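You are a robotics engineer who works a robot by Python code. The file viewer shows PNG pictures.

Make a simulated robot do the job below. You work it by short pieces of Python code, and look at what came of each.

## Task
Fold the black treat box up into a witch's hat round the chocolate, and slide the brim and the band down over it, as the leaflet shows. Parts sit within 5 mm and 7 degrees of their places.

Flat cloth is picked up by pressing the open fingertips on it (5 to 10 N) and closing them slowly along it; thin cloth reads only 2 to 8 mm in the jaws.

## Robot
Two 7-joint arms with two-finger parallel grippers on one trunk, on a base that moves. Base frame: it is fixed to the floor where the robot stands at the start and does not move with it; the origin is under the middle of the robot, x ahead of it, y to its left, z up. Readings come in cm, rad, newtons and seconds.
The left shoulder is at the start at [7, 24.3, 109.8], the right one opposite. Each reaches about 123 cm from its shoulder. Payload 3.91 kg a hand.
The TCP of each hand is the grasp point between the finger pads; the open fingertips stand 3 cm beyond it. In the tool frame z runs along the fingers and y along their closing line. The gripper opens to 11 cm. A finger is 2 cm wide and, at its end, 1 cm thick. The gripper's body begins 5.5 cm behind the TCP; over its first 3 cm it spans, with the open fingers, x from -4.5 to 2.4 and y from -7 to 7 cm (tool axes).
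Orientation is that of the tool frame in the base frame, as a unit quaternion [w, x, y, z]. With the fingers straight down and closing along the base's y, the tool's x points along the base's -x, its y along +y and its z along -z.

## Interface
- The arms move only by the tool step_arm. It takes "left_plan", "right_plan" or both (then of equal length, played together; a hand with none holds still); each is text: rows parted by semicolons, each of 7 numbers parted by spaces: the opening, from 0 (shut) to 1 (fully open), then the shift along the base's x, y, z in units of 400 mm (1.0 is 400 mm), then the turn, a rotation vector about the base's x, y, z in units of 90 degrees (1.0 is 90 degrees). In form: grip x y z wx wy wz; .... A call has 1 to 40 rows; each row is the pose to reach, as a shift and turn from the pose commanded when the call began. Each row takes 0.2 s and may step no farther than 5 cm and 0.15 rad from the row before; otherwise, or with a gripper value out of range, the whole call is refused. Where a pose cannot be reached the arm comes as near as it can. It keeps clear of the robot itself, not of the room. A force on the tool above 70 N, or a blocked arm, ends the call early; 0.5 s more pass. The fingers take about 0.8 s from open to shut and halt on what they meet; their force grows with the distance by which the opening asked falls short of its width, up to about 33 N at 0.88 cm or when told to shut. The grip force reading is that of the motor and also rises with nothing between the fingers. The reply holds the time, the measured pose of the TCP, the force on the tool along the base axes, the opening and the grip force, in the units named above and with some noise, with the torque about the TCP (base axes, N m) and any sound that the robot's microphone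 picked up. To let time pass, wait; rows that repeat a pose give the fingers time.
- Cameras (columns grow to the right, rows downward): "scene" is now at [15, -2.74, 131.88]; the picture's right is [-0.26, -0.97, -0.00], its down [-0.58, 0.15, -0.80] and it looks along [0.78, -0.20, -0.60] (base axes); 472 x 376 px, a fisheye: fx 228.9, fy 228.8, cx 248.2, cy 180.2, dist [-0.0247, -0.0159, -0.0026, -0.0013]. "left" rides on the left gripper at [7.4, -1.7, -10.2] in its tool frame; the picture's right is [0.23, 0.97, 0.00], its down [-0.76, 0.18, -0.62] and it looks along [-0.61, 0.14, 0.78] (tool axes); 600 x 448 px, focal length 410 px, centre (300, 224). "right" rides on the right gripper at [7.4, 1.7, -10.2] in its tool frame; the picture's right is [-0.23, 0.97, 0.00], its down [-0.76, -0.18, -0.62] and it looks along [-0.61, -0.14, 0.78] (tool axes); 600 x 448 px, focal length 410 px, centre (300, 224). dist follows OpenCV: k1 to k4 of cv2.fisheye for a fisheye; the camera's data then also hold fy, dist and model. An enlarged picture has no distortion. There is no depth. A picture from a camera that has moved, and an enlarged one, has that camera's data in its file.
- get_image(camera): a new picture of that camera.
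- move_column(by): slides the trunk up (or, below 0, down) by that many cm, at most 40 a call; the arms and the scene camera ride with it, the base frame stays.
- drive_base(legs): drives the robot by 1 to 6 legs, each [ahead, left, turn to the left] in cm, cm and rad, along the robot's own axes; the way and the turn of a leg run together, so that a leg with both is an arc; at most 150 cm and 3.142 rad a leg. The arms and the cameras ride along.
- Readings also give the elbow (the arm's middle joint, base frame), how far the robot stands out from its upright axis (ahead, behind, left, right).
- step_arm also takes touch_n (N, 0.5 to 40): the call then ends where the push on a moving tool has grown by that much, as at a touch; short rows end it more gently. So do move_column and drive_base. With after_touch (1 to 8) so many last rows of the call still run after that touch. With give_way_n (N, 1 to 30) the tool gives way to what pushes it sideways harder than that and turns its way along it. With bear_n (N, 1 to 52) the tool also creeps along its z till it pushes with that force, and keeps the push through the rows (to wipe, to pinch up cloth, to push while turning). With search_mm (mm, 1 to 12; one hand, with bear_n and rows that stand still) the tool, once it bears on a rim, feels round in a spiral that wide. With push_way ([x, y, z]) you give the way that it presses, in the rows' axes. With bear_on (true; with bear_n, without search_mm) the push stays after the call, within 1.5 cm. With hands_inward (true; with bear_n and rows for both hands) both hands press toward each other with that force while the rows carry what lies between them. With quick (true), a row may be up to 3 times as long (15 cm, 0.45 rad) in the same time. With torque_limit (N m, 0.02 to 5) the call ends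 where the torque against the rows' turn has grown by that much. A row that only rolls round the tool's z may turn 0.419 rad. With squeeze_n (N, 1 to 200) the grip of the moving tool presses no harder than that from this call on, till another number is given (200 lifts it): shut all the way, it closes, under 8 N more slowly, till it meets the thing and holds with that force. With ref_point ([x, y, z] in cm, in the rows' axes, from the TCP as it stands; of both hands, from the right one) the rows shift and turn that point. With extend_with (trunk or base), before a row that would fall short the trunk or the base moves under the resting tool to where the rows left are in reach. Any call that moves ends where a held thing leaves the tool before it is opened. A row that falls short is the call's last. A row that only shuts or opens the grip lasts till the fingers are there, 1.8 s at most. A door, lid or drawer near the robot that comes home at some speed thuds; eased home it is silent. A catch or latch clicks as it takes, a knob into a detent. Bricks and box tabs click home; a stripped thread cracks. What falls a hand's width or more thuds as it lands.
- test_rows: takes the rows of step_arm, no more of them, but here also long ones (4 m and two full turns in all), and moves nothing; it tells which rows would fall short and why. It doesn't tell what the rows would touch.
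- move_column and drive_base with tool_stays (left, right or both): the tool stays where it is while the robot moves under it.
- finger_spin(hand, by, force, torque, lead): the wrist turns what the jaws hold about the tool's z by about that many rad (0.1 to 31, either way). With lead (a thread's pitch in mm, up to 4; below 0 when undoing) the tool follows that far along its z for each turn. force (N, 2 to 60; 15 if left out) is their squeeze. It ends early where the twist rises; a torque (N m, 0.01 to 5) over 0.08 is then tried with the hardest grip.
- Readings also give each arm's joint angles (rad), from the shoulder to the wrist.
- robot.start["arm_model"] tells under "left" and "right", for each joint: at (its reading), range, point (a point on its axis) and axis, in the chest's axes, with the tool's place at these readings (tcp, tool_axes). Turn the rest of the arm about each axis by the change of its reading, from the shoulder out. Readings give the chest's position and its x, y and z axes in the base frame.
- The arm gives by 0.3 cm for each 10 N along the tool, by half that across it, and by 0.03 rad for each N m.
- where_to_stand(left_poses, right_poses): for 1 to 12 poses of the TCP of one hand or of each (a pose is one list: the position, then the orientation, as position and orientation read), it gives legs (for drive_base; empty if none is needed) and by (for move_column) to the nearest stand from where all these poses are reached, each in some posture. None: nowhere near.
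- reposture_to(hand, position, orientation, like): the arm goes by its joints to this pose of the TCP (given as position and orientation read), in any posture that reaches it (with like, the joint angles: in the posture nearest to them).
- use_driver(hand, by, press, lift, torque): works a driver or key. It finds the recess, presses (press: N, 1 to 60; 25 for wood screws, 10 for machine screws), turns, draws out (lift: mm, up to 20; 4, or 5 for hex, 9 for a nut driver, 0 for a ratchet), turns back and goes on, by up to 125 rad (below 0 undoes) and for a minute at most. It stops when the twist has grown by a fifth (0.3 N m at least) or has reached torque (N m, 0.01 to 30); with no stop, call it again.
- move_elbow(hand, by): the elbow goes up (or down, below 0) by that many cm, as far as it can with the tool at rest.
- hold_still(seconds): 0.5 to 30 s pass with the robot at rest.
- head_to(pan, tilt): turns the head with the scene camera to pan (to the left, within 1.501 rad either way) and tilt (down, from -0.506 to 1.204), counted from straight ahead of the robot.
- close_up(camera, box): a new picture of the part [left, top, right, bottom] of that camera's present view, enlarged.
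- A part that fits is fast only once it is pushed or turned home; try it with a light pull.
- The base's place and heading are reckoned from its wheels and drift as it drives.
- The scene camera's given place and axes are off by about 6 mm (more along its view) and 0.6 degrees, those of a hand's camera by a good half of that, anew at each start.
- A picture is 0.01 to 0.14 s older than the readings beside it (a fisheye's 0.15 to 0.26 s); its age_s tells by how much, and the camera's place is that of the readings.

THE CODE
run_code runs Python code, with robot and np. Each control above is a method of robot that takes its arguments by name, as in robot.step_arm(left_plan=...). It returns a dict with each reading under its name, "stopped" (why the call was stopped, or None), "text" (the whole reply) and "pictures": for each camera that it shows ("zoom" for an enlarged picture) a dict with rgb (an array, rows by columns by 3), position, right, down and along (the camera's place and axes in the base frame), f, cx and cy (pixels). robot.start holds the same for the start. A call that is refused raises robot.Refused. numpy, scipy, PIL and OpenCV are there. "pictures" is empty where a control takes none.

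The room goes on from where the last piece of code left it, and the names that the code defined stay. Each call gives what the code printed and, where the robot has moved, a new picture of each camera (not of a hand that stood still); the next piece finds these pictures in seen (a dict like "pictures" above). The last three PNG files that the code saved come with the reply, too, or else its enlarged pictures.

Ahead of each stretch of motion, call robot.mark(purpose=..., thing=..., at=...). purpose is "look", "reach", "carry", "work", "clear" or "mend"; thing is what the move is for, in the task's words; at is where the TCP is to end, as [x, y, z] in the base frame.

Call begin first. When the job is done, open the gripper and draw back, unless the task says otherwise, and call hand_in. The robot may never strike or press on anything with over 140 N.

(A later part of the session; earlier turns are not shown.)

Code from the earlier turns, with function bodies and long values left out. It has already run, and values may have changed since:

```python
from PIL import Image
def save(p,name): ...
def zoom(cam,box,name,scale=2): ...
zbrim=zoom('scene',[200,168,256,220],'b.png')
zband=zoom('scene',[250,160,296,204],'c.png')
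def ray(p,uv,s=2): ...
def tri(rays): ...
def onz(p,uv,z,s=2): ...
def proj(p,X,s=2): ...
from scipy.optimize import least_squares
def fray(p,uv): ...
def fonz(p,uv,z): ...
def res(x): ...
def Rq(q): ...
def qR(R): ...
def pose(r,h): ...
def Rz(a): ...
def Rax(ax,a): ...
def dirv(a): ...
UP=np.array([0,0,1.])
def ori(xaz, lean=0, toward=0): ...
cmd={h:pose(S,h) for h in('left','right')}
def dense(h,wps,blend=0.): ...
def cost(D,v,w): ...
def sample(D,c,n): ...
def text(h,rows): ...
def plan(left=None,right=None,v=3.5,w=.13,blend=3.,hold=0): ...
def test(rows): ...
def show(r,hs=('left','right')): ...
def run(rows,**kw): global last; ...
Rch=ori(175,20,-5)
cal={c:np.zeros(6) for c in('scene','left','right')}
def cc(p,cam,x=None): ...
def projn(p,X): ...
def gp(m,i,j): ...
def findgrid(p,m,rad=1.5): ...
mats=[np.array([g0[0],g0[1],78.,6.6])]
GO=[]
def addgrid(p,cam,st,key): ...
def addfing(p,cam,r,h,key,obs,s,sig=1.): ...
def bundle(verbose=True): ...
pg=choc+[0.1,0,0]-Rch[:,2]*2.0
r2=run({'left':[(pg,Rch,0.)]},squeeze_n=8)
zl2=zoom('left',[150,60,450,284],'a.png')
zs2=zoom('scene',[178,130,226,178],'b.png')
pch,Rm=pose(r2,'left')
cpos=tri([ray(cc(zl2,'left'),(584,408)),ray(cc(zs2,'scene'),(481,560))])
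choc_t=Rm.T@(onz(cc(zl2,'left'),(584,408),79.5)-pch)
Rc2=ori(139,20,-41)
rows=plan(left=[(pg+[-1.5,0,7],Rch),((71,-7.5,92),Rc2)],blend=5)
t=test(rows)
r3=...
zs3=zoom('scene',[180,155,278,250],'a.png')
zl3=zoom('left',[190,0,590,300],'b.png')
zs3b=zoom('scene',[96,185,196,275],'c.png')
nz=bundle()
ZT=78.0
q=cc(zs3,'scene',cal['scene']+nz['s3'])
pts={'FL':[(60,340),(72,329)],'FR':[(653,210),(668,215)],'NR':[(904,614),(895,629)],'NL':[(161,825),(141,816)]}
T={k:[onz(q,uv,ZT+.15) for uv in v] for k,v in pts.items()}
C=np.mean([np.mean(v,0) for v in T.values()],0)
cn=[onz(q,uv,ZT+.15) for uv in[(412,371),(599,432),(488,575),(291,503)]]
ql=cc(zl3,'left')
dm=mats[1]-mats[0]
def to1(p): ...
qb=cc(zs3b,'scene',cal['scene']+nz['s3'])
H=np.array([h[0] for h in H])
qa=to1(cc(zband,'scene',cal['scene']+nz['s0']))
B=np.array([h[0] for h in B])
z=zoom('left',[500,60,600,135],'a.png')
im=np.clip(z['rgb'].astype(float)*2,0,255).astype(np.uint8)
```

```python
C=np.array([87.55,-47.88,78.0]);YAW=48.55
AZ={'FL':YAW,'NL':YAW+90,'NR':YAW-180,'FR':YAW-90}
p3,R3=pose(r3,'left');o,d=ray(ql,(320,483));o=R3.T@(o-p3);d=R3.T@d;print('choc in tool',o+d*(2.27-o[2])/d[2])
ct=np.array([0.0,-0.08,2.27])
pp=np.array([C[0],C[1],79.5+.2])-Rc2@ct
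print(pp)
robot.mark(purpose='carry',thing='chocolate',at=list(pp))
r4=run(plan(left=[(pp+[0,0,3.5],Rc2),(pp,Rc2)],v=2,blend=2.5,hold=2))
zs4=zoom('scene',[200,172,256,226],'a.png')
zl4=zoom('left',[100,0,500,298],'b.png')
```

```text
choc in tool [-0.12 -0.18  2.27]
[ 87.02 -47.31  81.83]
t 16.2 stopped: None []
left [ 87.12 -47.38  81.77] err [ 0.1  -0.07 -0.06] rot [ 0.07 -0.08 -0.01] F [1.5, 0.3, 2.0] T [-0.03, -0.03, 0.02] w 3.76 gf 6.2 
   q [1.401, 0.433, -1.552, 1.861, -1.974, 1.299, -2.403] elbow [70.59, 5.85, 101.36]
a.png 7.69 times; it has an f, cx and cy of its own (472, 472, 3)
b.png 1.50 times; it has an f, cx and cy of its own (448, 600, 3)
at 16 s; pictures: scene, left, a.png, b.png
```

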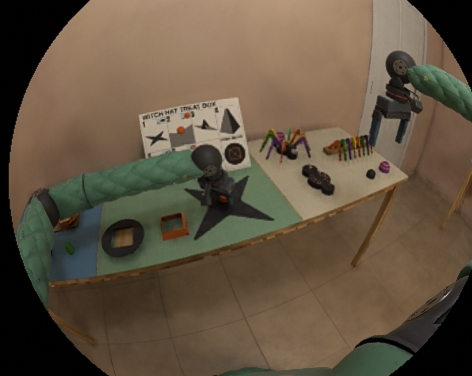

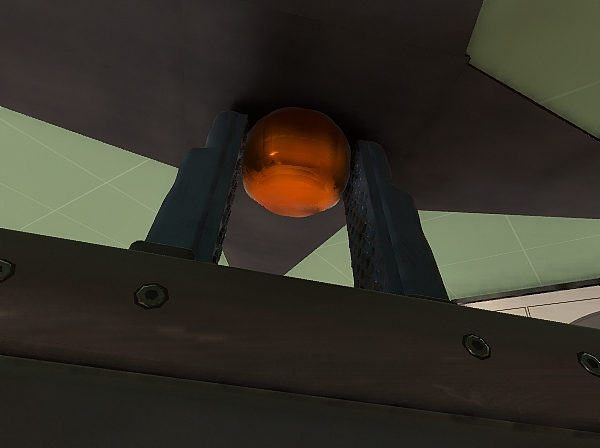

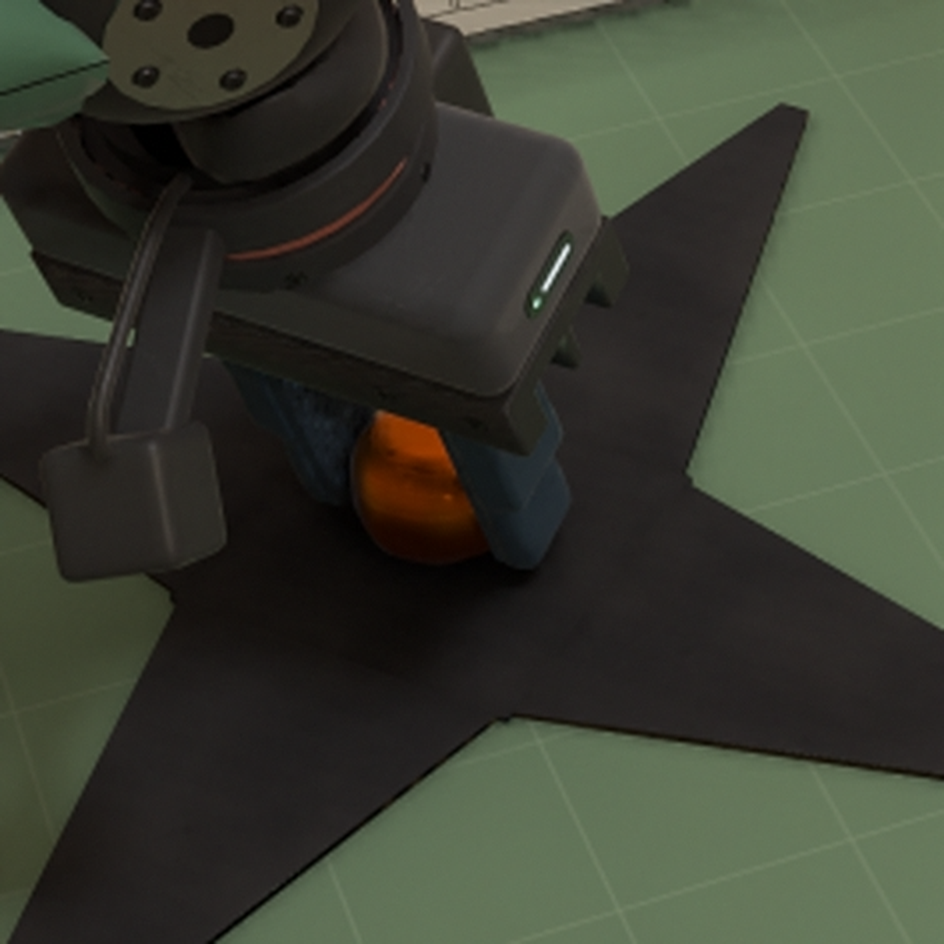

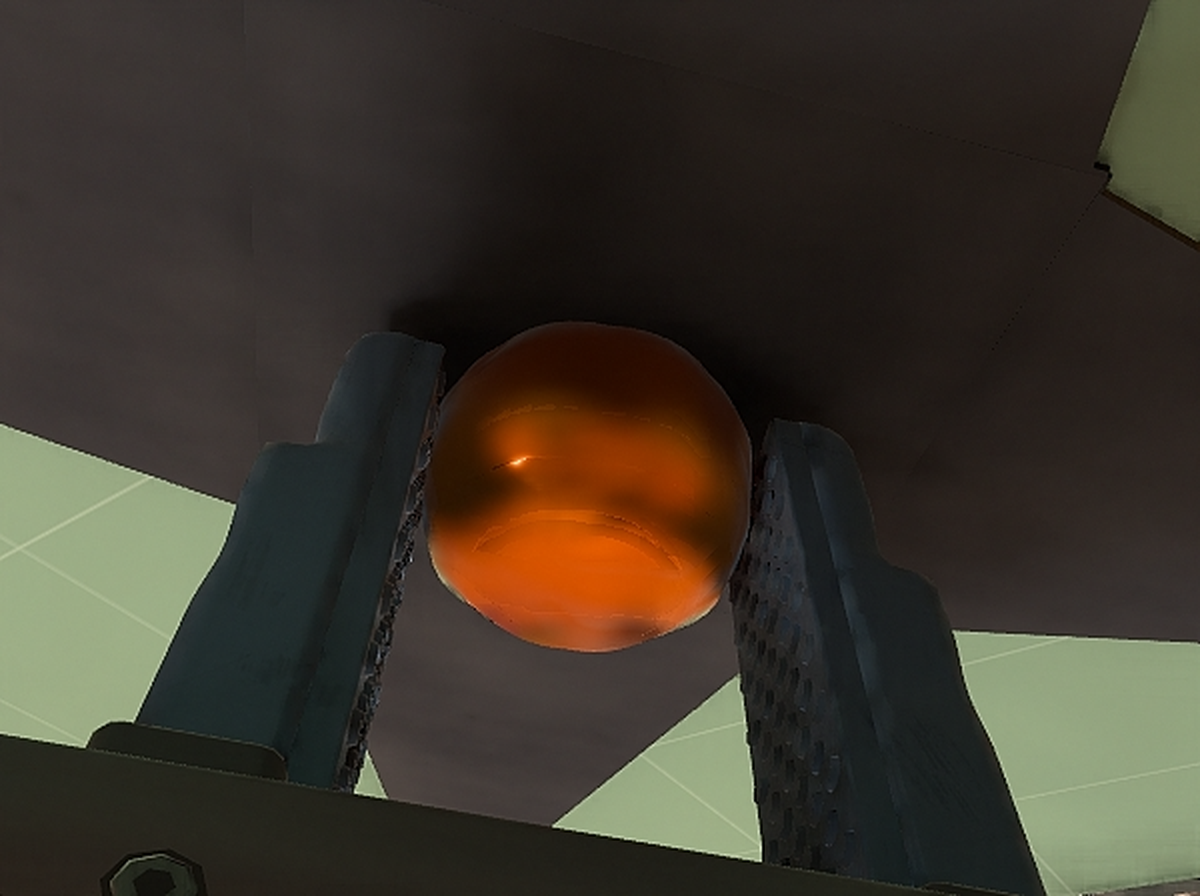

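```python
print('choc',onz(cc(zl4,'left'),(590,487),79.7))
Rh=ori(AZ['NL'],25,AZ['FR'])
ph=C+dirv(AZ['NL'])*8.4+UP*0.2-Rh@np.array([1,0,3.])
Rr=ori(AZ['FL'])
pr=C+dirv(AZ['NR'])*16.2+UP*3
t=test(plan(right=[(pr+UP*12,Rr,.45),(pr+UP*4,Rr,.42)]))
if 'every row' in t['text']:
    robot.mark(purpose='clear',thing='chocolate',at=list(pp))
    run({'left':[(pp,Rc2,.5)]})
    robot.mark(purpose='reach',thing='treat box flaps',at=list(pr))
    rows=plan(left=[(pp+dirv(AZ['NL'])*4+UP*.4,Rc2,.5),(ph+UP*.3,Rh,.27)],right=[(pr+UP*12,Rr,.45),(pr+UP*4,Rr,.42)])
    r5=run(rows)
    robot.mark(purpose='work',thing='treat box (hold it down)',at=list(ph))
    r5=run({'left':[(ph,Rh,.27)]*4},bear_n=5,bear_on=True);print(r5['text'])
    zs5=zoom('scene',[185,160,285,250],'a.png')
    zr5=zoom('right',[150,0,450,224],'b.png')
```

```text
choc [ 87.78 -48.13  79.7 ]
22 rows: every row is in reach
t 17.9 stopped: None []
left [ 87.15 -47.48  81.75] err [ 0.13 -0.17 -0.08] rot [ 0.19  0.12 -0.24] F [0.3, 0.2, -0.4] T [0.0, 0.03, -0.01] w 5.46 gf 0.1 
   q [1.4, 0.429, -1.553, 1.859, -1.974, 1.299, -2.403] elbow [70.59, 5.73, 101.36]
t 23.6 stopped: None []
left [ 80.95 -42.29  81.56] err [-0.03 -0.21 -0.08] rot [0.35 0.06 0.03] F [-1.3, -0.1, 0.6] T [-0.03, -0.02, 0.01] w 3.06 gf 0.1 
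   q [1.372, 0.565, -1.56, 2.073, -2.089, 1.267, -2.311] elbow [67.22, 12.27, 100.53]
right [ 76.86 -60.01  85.  ] err [0.03 0.01 0.  ] rot [ 0.15 -0.06  0.12] F [-0.3, -0.3, -0.3] T [-0.03, 0.01, -0.01] w 4.59 gf 0.0 
   q [-0.874, 2.456, 0.588, 2.169, -1.353, 0.895, 0.297] elbow [56.09, -94.41, 134.97]
t 24.6 stopped: None []
left [ 81.27 -42.36  81.33] err [ 0.29 -0.28 -0.01] rot [ 0.13  0.12 -0.06] F [0.0, 0.0, 5.9] T [-0.03, 0.01, -0.02] w 3.06 gf 0.0 
   q [1.368, 0.564, -1.562, 2.07, -2.094, 1.262, -2.311] elbow [67.39, 12.86, 100.19]
t: 24.6
left_position: [81.27, -42.36, 81.33]
left_orientation: [0.201, 0.346, 0.913, -0.076]
left_ft_force: [0.0, 0.0, 5.9]
left_mean force: [0.02, 0.27, 5.95]
left_still pressing with: 5
left_torque: [-0.03, 0.01, -0.02]
left_gripper_width: 3.06
left_grip_force: 0.0
left_joint angles: [1.368, 0.564, -1.562, 2.07, -2.094, 1.262, -2.311]
left_elbow: [67.39, 12.86, 100.19]
right_position: [76.75, -59.88, 84.87]
right_orientation: [-0.001, 0.911, 0.412, 0.001]
right_ft_force: [-0.7, 0.0, -1.0]
right_mean force: [0.29, 0.24, 0.09]
right_torque: [-0.01, -0.02, -0.01]
right_gripper_width: 4.59
right_grip_force: 0.0
right_joint angles: [-0.878, 2.456, 0.588, 2.168, -1.351, 0.895, 0.297]
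right_elbow: [56.32, -94.36, 134.89]
left joints allow a turn about the tool's z of: [1.222, -6.109]
trunk travel left (down, up): [-54.2, 39.8]
robot x, y, heading: [13.76, -37.7, 0.001]
stands out: [71.8, 27.0, 57.4, 66.6]
chest position: [14.8, -37.71, 109.77]
chest axes: [[1.0, 0.0026, -0.009], [-0.0026, 1.0, 0.001], [0.009, -0.001, 1.0]]
head pan, tilt: [-0.258, 0.632]
a.png 4.46 times; it has an f, cx and cy of its own (472, 472, 3)
b.png 2.00 times; it has an f, cx and cy of its own (448, 600, 3)
at 25 s; pictures: scene, right, left, a.png, b.png
```

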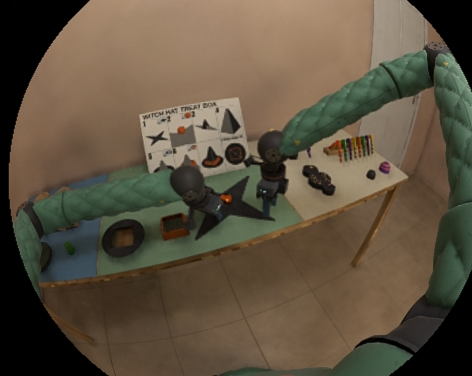

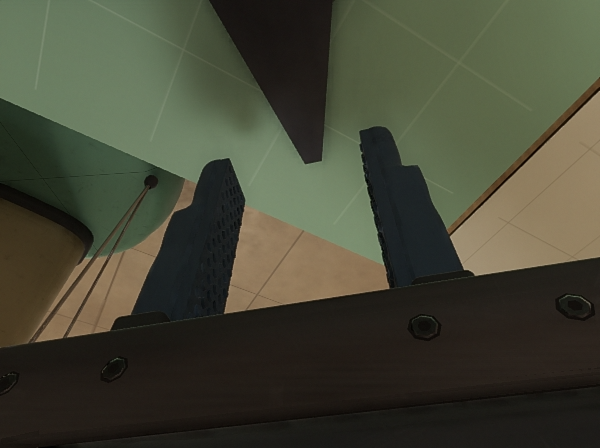

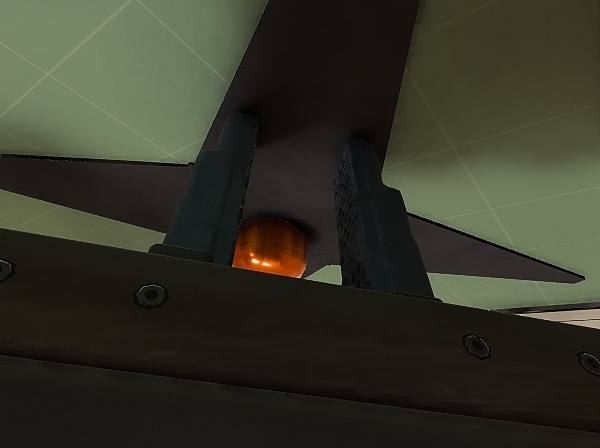

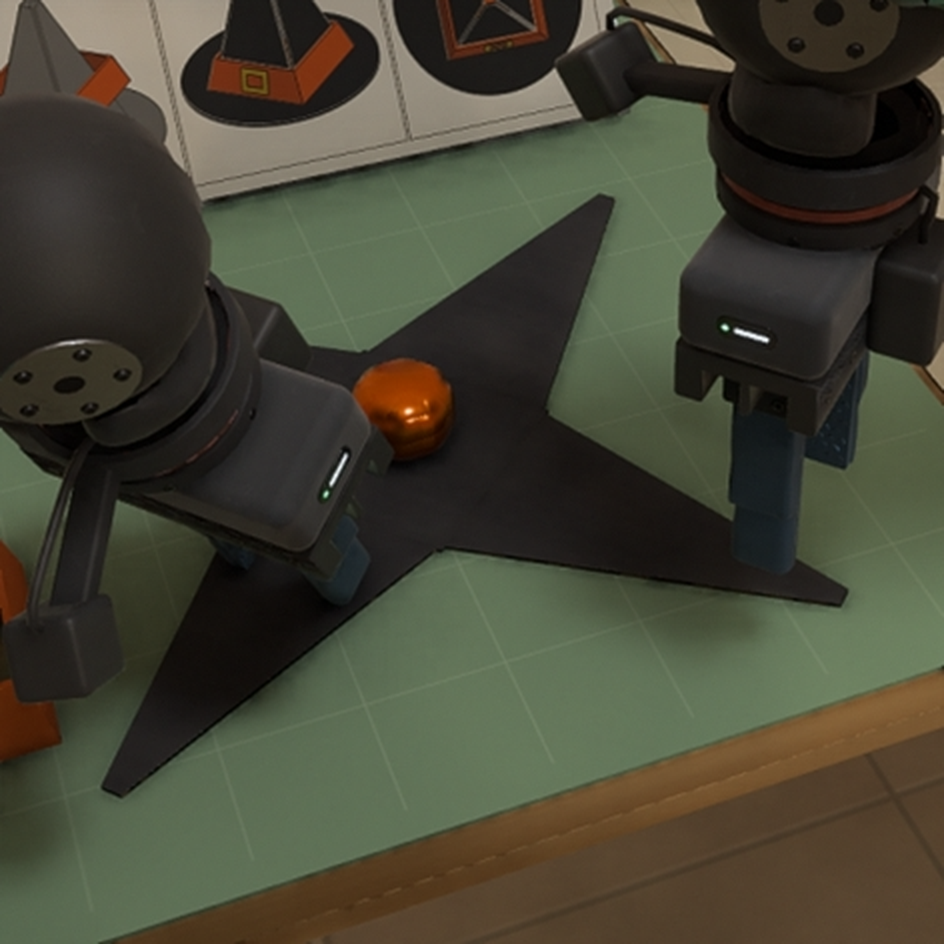

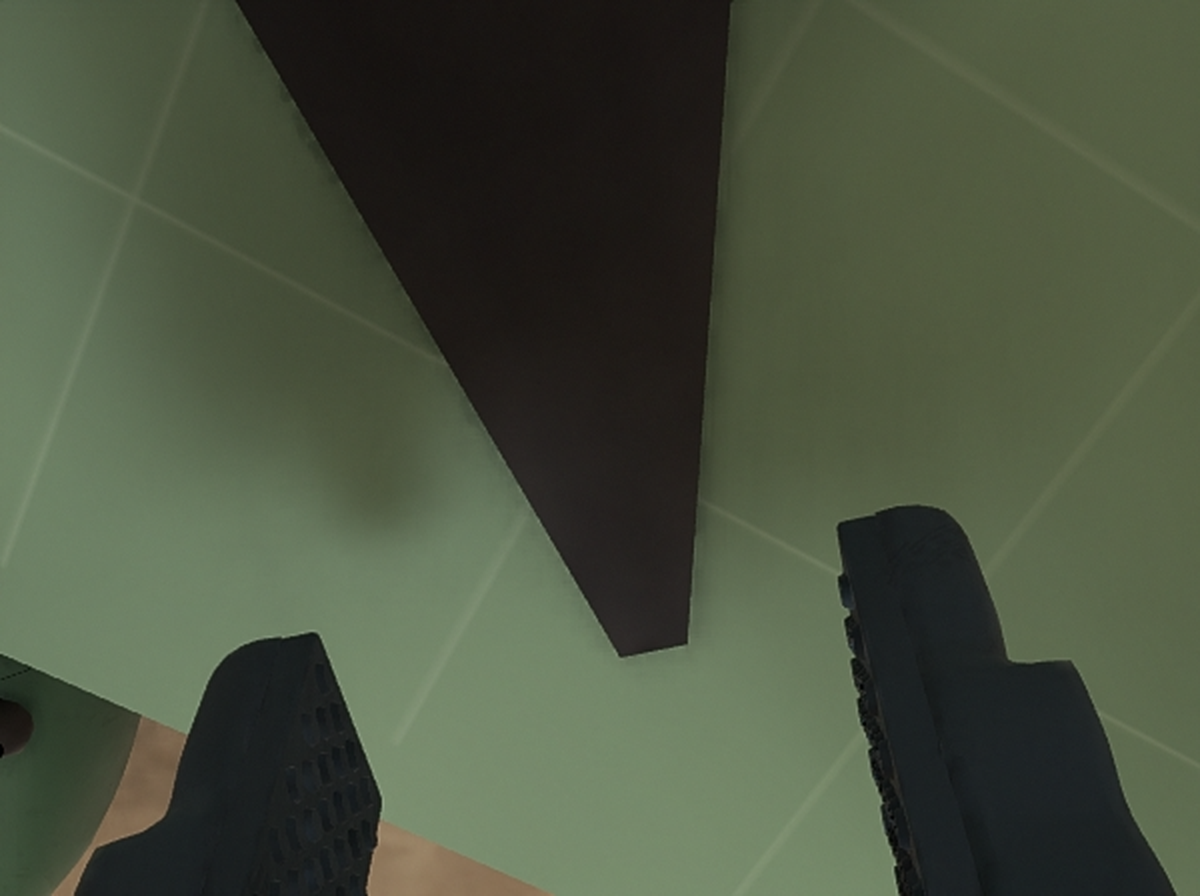

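```python
addgrid(zs5,'scene',1,'s5');addgrid(seen['right'],'right',1,'r5');addgrid(seen['left'],'left',1,'l5')
addfing(zr5,'right',r5,'right','r5',[((1,-1),(318,631)),((-1,-1),(383,806)),((1,1),(836,521))],2,1)
nz=bundle(False)
q=cc(zs5,'scene',cal['scene']+nz['s5']);print(nz['s5'],nz['r5'])
print('FR',onz(q,(607,196),78.15),'NR',onz(q,(844,597),78.15),'NL',onz(q,(112,791),78.15),'choc',onz(q,(403,410),79.75))
qr=cc(zr5,'right')
a=[onz(qr,uv,78.2) for uv in[(620,657),(688,644),(236,0),(731,0)]];print(a,(a[0]+a[1])/2)
print([np.degrees(np.arctan2(*(a[i+2]-a[i])[1::-1])) for i in(0,1)])
p,R=pose(r5,'right');print([onz(qr,uv,p[2]-3) for uv in[(318,631),(836,521)]],p+R@[1,0,3])
zc5=zoom('scene',[208,180,250,222],'a.png')
zl5=zoom('left',[170,140,410,320],'b.png')
```

```text
scene s5 6
right r5 3
left l5 1
scene [ 0.35 -0.3   0.66] [-0.04  0.14  0.45]
left [-0.04  0.37 -0.03] [-0.21  0.01 -0.34]
right [ 0.08 -0.2  -0.27] [ 0.08 -0.23 -0.04]
mats [array([ 76.23, -49.71,  78.04,   6.64]), array([ 75.96, -49.33,  78.06,   6.97])] e [-0.02  0.12 -0.  ] grid rms [0.08, 0.25, 0.27, 0.21, 0.21, 0.34, 0.2, 0.11, 0.2, 0.22, 0.37, 0.29, 0.15, 0.24, 0.37, 0.13, 0.15, 3.52, 0.01]
fing [[-3.0, -1.3], [-1.9, -0.9], [0.6, -3.0], [0.4, -2.3], [3.5, 1.3], [2.7, 2.6], [1.5, 2.9], [1.5, 1.5], [-5.3, -4.3], [-3.4, -3.6], [-3.8, -3.5], [-1.6, 0.1], [-0.3, 0.0], [0.8, 0.0], [1.1, 0.1], [2.0, 3.8], [1.9, 1.2], [0.5, 4.6]]
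[-0.02  0.01 -0.01 -0.   -0.   -0.  ] [ 0.06 -0.03  0.22  0.    0.    0.01]
FR [101.34 -59.79  78.15] NR [ 75.67 -61.55  78.15] NL [ 73.92 -35.93  78.15] choc [ 87.75 -48.08  79.75]
[array([ 75.35, -61.13,  78.2 ]), array([ 75.97, -61.68,  78.2 ]), array([ 78.94, -54.13,  78.2 ]), array([ 81.62, -57.88,  78.2 ])] [ 75.66 -61.41  78.2 ]
[np.float64(62.853836671458005), np.float64(33.926040128661676)]
[array([ 75.66, -57.44,  81.87]), array([ 79.31, -60.63,  81.87])] [ 77.41 -59.12  81.87]
a.png 7.69 times; it has an f, cx and cy of its own (472, 472, 3)
b.png 2.49 times; it has an f, cx and cy of its own (448, 600, 3)
at 25 s; pictures: a.png, b.png
```

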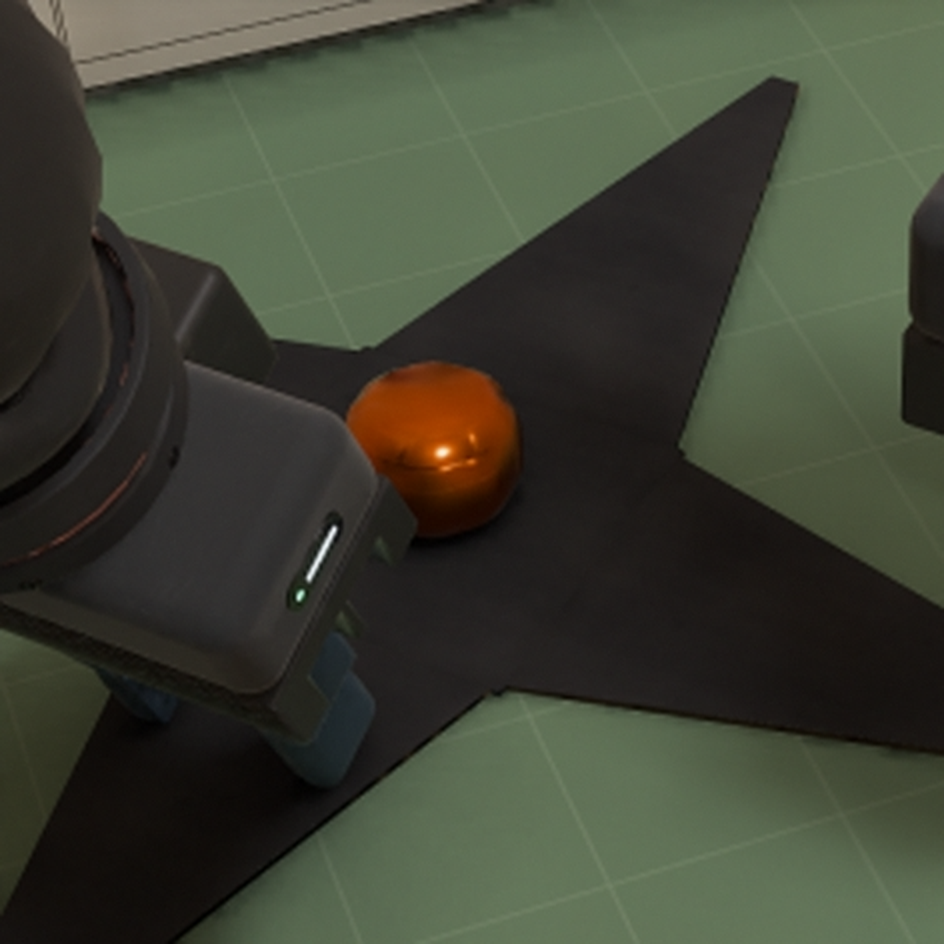

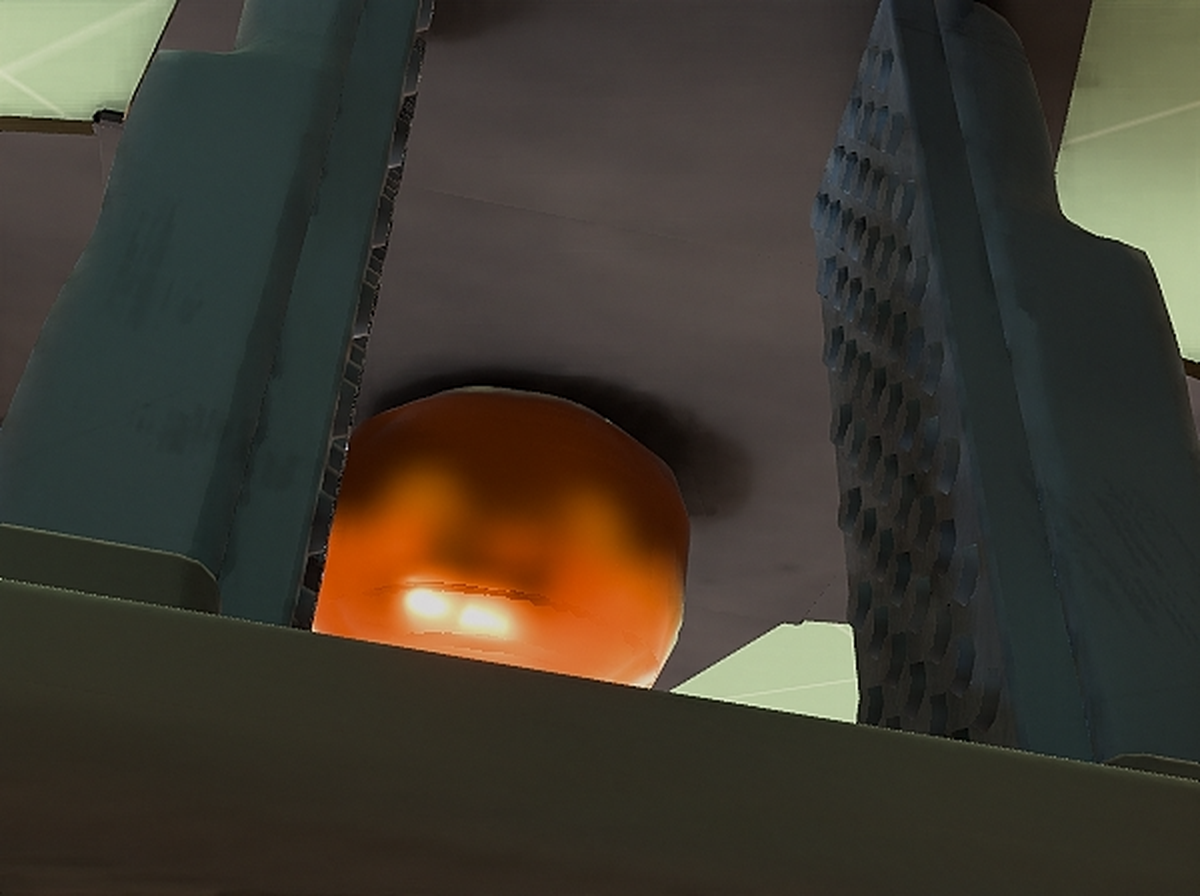

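```python
print(GO[-2][4]); p,cam,st,key,a=GO[-2]; print(projn(cc(p,cam,cal[cam]+nz[key]),gp(mats[st],a[:,0],a[:,1])))
GO[-2]=(p,cam,st,key,a[a[:,3]<100])
nz=bundle(False)
q=cc(zc5,'scene',cal['scene']+nz['s5'])
cF,cN=onz(q,(368,346),78.2),onz(q,(497,692),78.2);print('centre',(cF+cN)/2,'choc',onz(q,(433,449),79.7),onz(q,(433,449),79.8))
qr=cc(zr5,'right')
a=[onz(qr,uv,78.2) for uv in[(620,657),(688,644),(236,0),(731,0)]];tip=(a[0]+a[1])/2;print(tip)
p,R=pose(r5,'right');print(np.mean([onz(qr,uv,p[2]-3) for uv in[(318,631),(836,521)]],0),p+R@[1,0,3],cmd['right'][0],p)
```

```text
[[ -1.     0.    31.74 110.01]
 [  0.    -1.   182.86  49.29]
 [  1.    -3.   458.5   62.13]]
[[ 33.44 103.5 ]
 [181.44  54.43]
 [458.68  62.87]]
scene [ 0.1  -0.24  0.72] [-0.04  0.29  0.58]
left [-0.04  0.37 -0.01] [-0.18 -0.02 -0.27]
right [ 0.1  -0.18 -0.29] [ 0.13 -0.27 -0.23]
mats [array([ 76.18, -49.65,  77.97,   6.52]), array([ 76.01, -49.28,  77.98,   6.64])] e [-0.02  0.12 -0.  ] grid rms [0.07, 0.24, 0.27, 0.23, 0.23, 0.18, 0.15, 0.1, 0.25, 0.17, 0.32, 0.26, 0.15, 0.21, 0.27, 0.02, 0.14, 0.57, 0.01]
fing [[-2.7, -2.3], [-1.9, -1.7], [0.4, -2.2], [0.1, -1.5], [3.1, 1.6], [2.5, 3.1], [1.9, 2.6], [2.0, 1.4], [-5.5, -4.2], [-3.2, -3.8], [-3.6, -3.5], [-1.6, -0.1], [-0.1, -0.3], [0.8, -0.3], [1.1, -0.3], [2.1, 3.4], [1.9, 0.9], [0.4, 4.8]]
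centre [ 87.52 -47.86  78.2 ] choc [ 87.78 -48.1   79.7 ] [ 87.67 -48.09  79.8 ]
[ 75.66 -61.4   78.2 ]
[ 77.48 -59.03  81.87] [ 77.41 -59.12  81.87] [ 76.83 -60.02  85.  ] [ 76.75 -59.88  84.87]
at 25 s; pictures: none, as the robot has not moved
```

```python
cmd['right']=(pose(r5,'right')[0],cmd['right'][1])
tip=np.array([75.62,-61.45,78.]);u=dirv(AZ['NR'])
pr=tip-u*2.0+UP*3
robot.mark(purpose='reach',thing='first flap of the treat box',at=list(pr))
r=run(plan(right=[(pr+UP*.15,Rr,.33)],v=1.5))
r=run({'right':[(pr,Rr,.33)]*4},bear_n=3);print(r.get('right_mean force'),r.get('left_mean force'))
p=cmd['right'][0];cmd['right']=(p,Rr)
r6=run({'right':[(p,Rr,0.)]},squeeze_n=8);print(r6.get('right_mean force'),r6.get('left_mean force'),r6.get('left_still pressing with'))
zs6=zoom('scene',[235,185,285,235],'a.png')
zr6=zoom('right',[200,80,400,230],'b.png')
```

```text
t 26.2 stopped: None []
right [ 76.95 -59.96  81.36] err [ 0.01 -0.01  0.21] rot [ 0.26 -0.01  0.12] F [0.1, 0.0, 0.3] T [0.01, 0.02, 0.02] w 3.6 gf 0.1 
   q [-0.937, 2.471, 0.574, 2.154, -1.414, 0.852, 0.33] elbow [57.8, -93.55, 133.27]
t 27.2 stopped: None []
right [ 77.07 -59.94  81.01] err [0.13 0.01 0.01] rot [ 0.2  -0.16  0.12] F [-0.6, 0.0, 2.8] T [-0.07, -0.03, -0.03] w 3.57 gf 0.0 
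   q [-0.941, 2.475, 0.572, 2.152, -1.419, 0.846, 0.335] elbow [58.18, -93.44, 133.11]
[-0.1, 0.25, 1.81] [-0.37, -0.48, 5.39]
t 28.6 stopped: None []
right [ 76.79 -60.03  80.95] err [-0.28 -0.09 -0.06] rot [0.1  0.05 0.12] F [-2.7, -2.6, 5.4] T [-0.15, 0.07, -0.01] w 2.3 gf 6.1 
   q [-0.941, 2.475, 0.571, 2.152, -1.419, 0.848, 0.335] elbow [58.18, -93.44, 133.11]
[0.24, -0.3, 4.54] [-0.23, -0.21, 5.25] 5
a.png 7.69 times; it has an f, cx and cy of its own (472, 472, 3)
b.png 2.99 times; it has an f, cx and cy of its own (448, 600, 3)
at 29 s; pictures: scene, right, a.png, b.png
```

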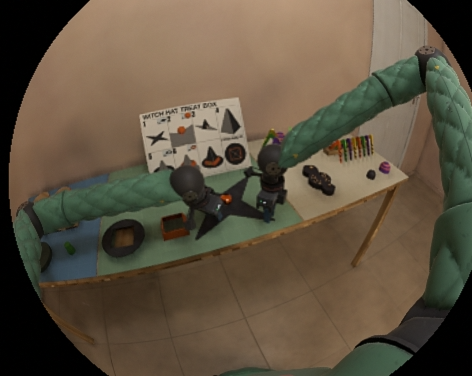

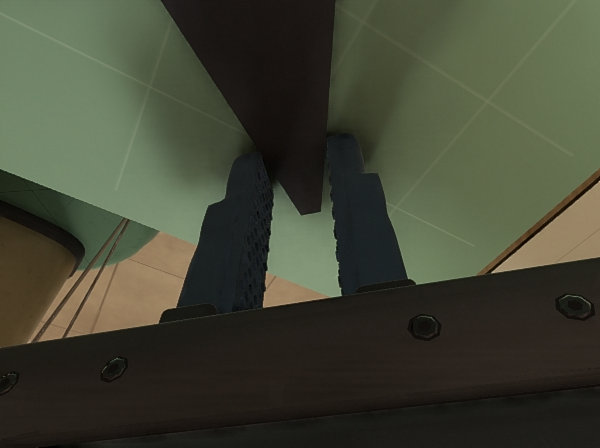

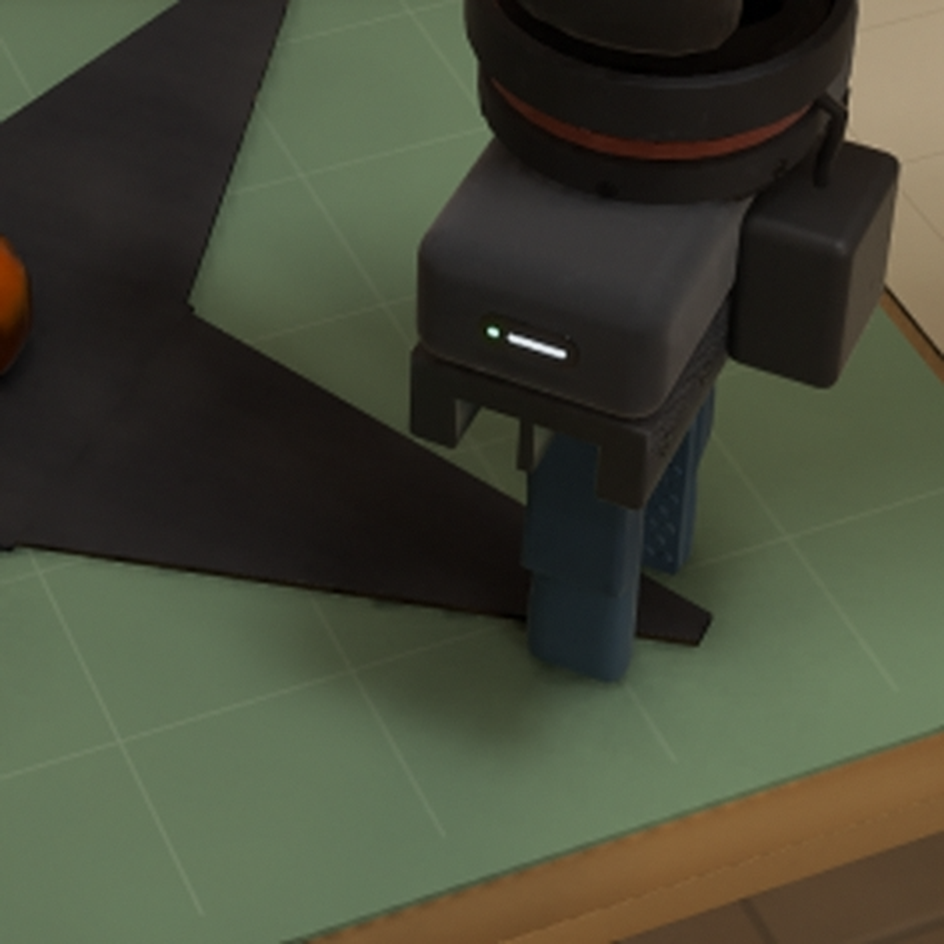

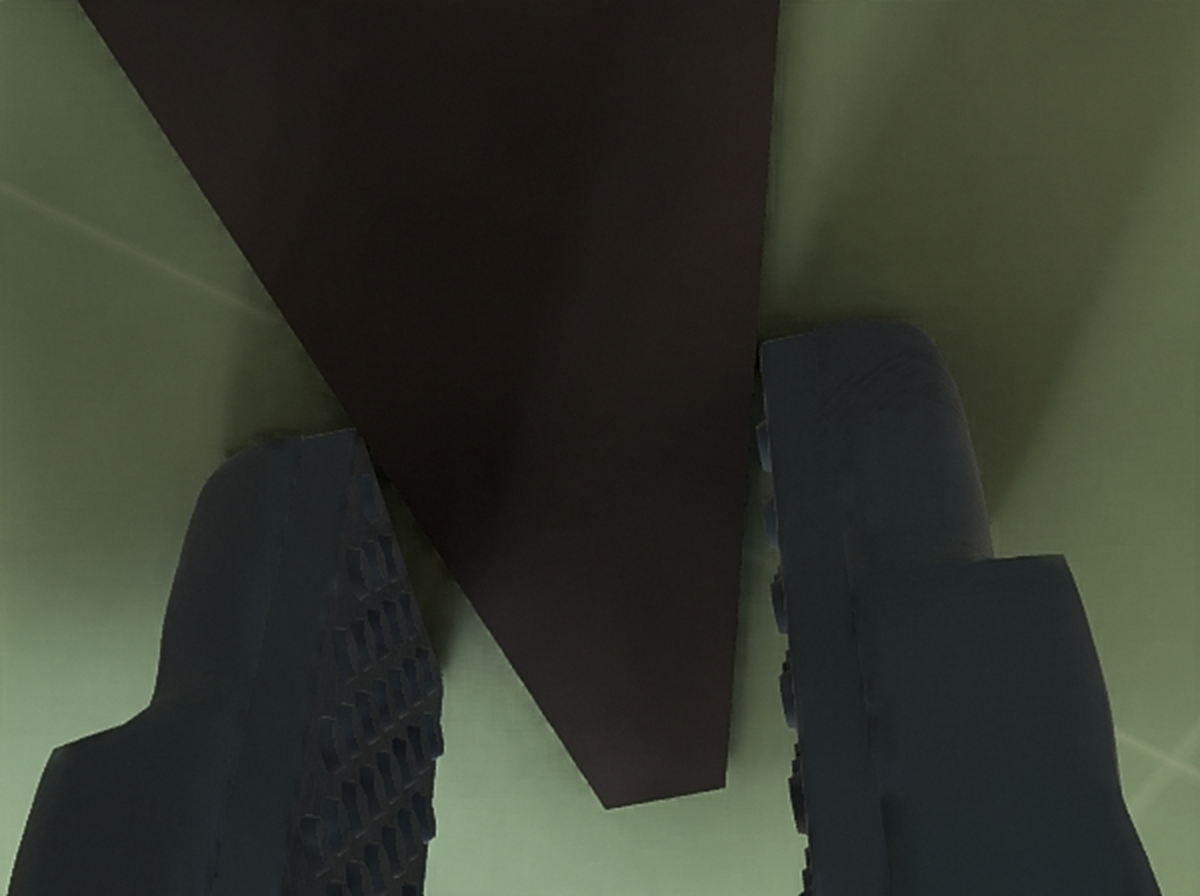

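```python
C=np.array([87.6,-47.86,78.0])
cmd['right']=(np.array([76.93,-59.98,80.86]),Rr)
def arcpose(k,R0,corner,L,th,lean,lat=0):
    u=dirv(AZ[k]);H=C+u*4.2+UP*.12+dirv(AZ[k]+90)*lat
    t=np.radians(th);X=H+L*(u*np.cos(t)+UP*np.sin(t))-.07*(-u*np.sin(t)+UP*np.cos(t))
    R=Rax(np.cross(u,UP),lean)@R0
    return X-R@corner,R
cor=np.array([1,0,2.95])
X=cmd['right'][0]+Rr@cor-C;L=X@u-4.2;lat=X@dirv(AZ['NR']+90);print(L,lat)
leanf=lambda th:30*th/105
test(plan(right=[arcpose('NR',Rr,cor,L,th,leanf(th),lat) for th in range(5,116,5)],blend=0))
robot.mark(purpose='work',thing='first flap of the treat box',at=list(arcpose('NR',Rr,cor,L,105,30,lat)[0]))
r7=run(plan(right=[arcpose('NR',Rr,cor,L,th,leanf(th),lat) for th in range(5,36,5)],v=1.,blend=0))
zs7=zoom('scene',[190,155,290,250],'a.png')
zr7=zoom('right',[200,80,400,230],'b.png')
```

```text
10.947527657196947 0.02550607887286726
9 rows: right hand would fall short: row 6, 7, 8, 9 (row 6: joint 1, 2 at its end (1 is at the shoulder); short by 1.6 cm and 0.035 rad; another posture of the arm reaches the last pose; with extend_with the robot looks for a place from which the rows are in reach)
t 29.7 stopped: stopped in row 4 (right hand): the held thing left the tool; the commanded pose is now the measured one []
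right [ 77.28 -59.59  83.89] err [-1.28 -1.46 -3.53] rot [ 4.62 -3.89 -0.1 ] F [0.1, -0.3, 0.0] T [0.01, 0.04, 0.01] w 1.51 gf 0.0 
   q [-0.944, 2.461, 0.648, 2.131, -1.349, 0.988, 0.3] elbow [57.96, -93.91, 132.89]
a.png 4.47 times; it has an f, cx and cy of its own (472, 472, 3)
b.png 2.99 times; it has an f, cx and cy of its own (448, 600, 3)
at 30 s; pictures: scene, right, a.png, b.png
```

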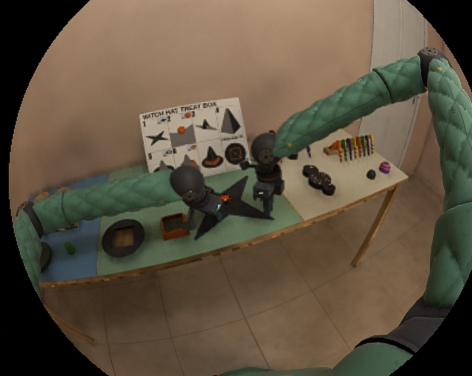

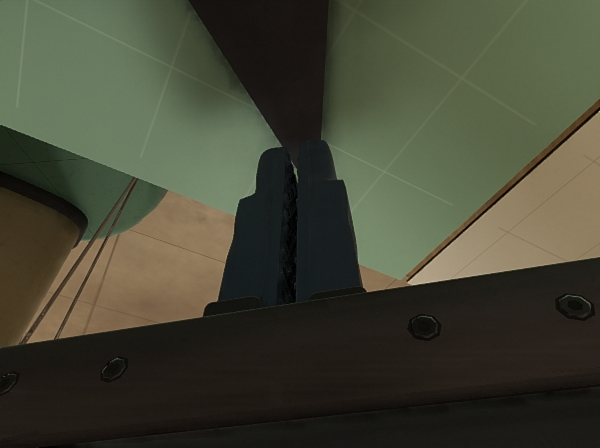

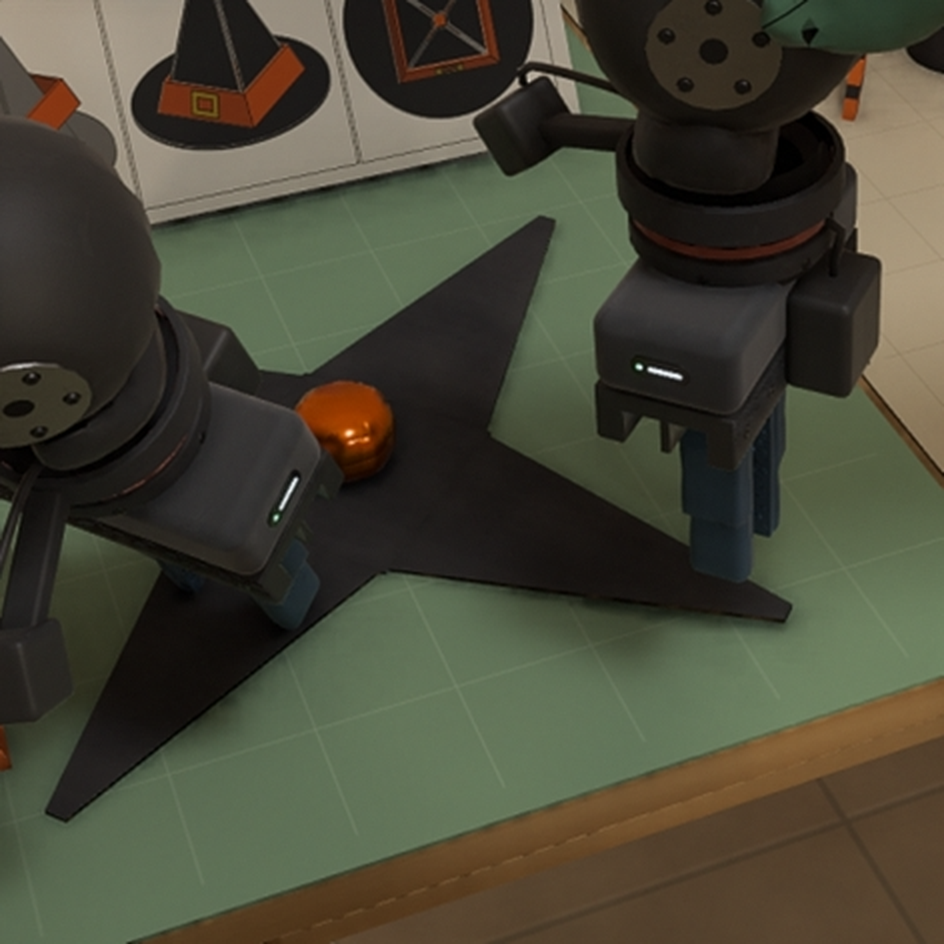

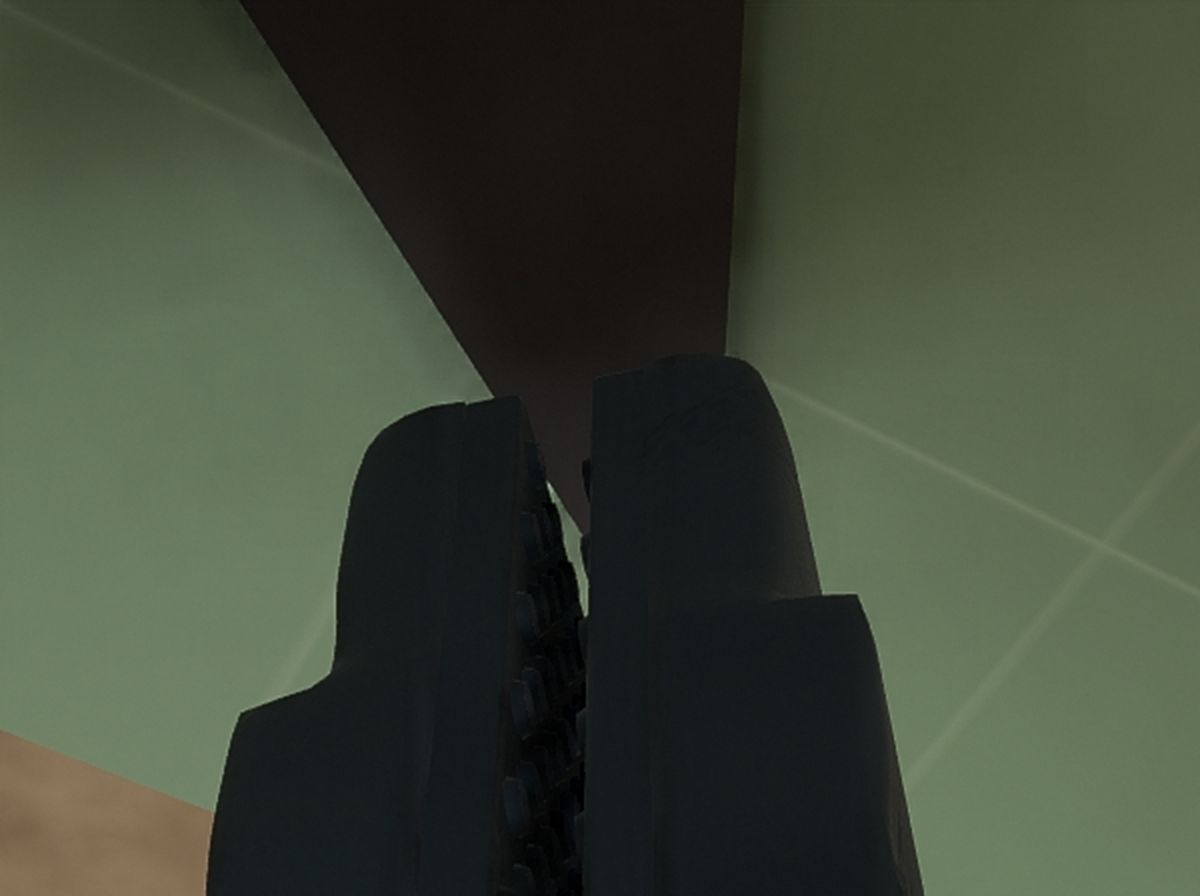

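```python
def sc(p,cam='scene'):
    # calibrated picture, with the reading's noise taken out by the mat grid
    q=cc(p,cam);g=findgrid(q,mats[1],1.2)
    if len(g)<2: print('few grid points',len(g));return q
    s=least_squares(lambda x:np.r_[((projn(cc(p,cam,cal[cam]+x),gp(mats[1],g[:,0],g[:,1]))-g[:,2:])/.5).ravel(),x[:3]/.1,x[3:]/.0015],np.zeros(6),loss='soft_l1',x_scale='jac')
    return cc(p,cam,cal[cam]+s.x)
for p,uv in((zs5,[(607,196),(844,597),(112,791)]),(zs7,[(548,216),(789,611),(56,816)])):
    q=sc(p);print([onz(q,a,78.15) for a in uv])
z8=zoom('scene',[235,185,285,235],'a.png')
z8l=zoom('left',[0,110,200,220],'b.png')
print(robot.get_image(camera='right')['text'])
```

```text
[array([101.25, -59.86,  78.15]), array([ 75.58, -61.49,  78.15]), array([ 73.94, -35.87,  78.15])]
[array([101.61, -59.48,  78.15]), array([ 76.11, -61.42,  78.15]), array([ 73.99, -35.69,  78.15])]
a.png 7.69 times; it has an f, cx and cy of its own (472, 472, 3)
b.png 3.00 times; it has an f, cx and cy of its own (448, 600, 3)
taken
at 30 s; pictures: a.png, b.png
```

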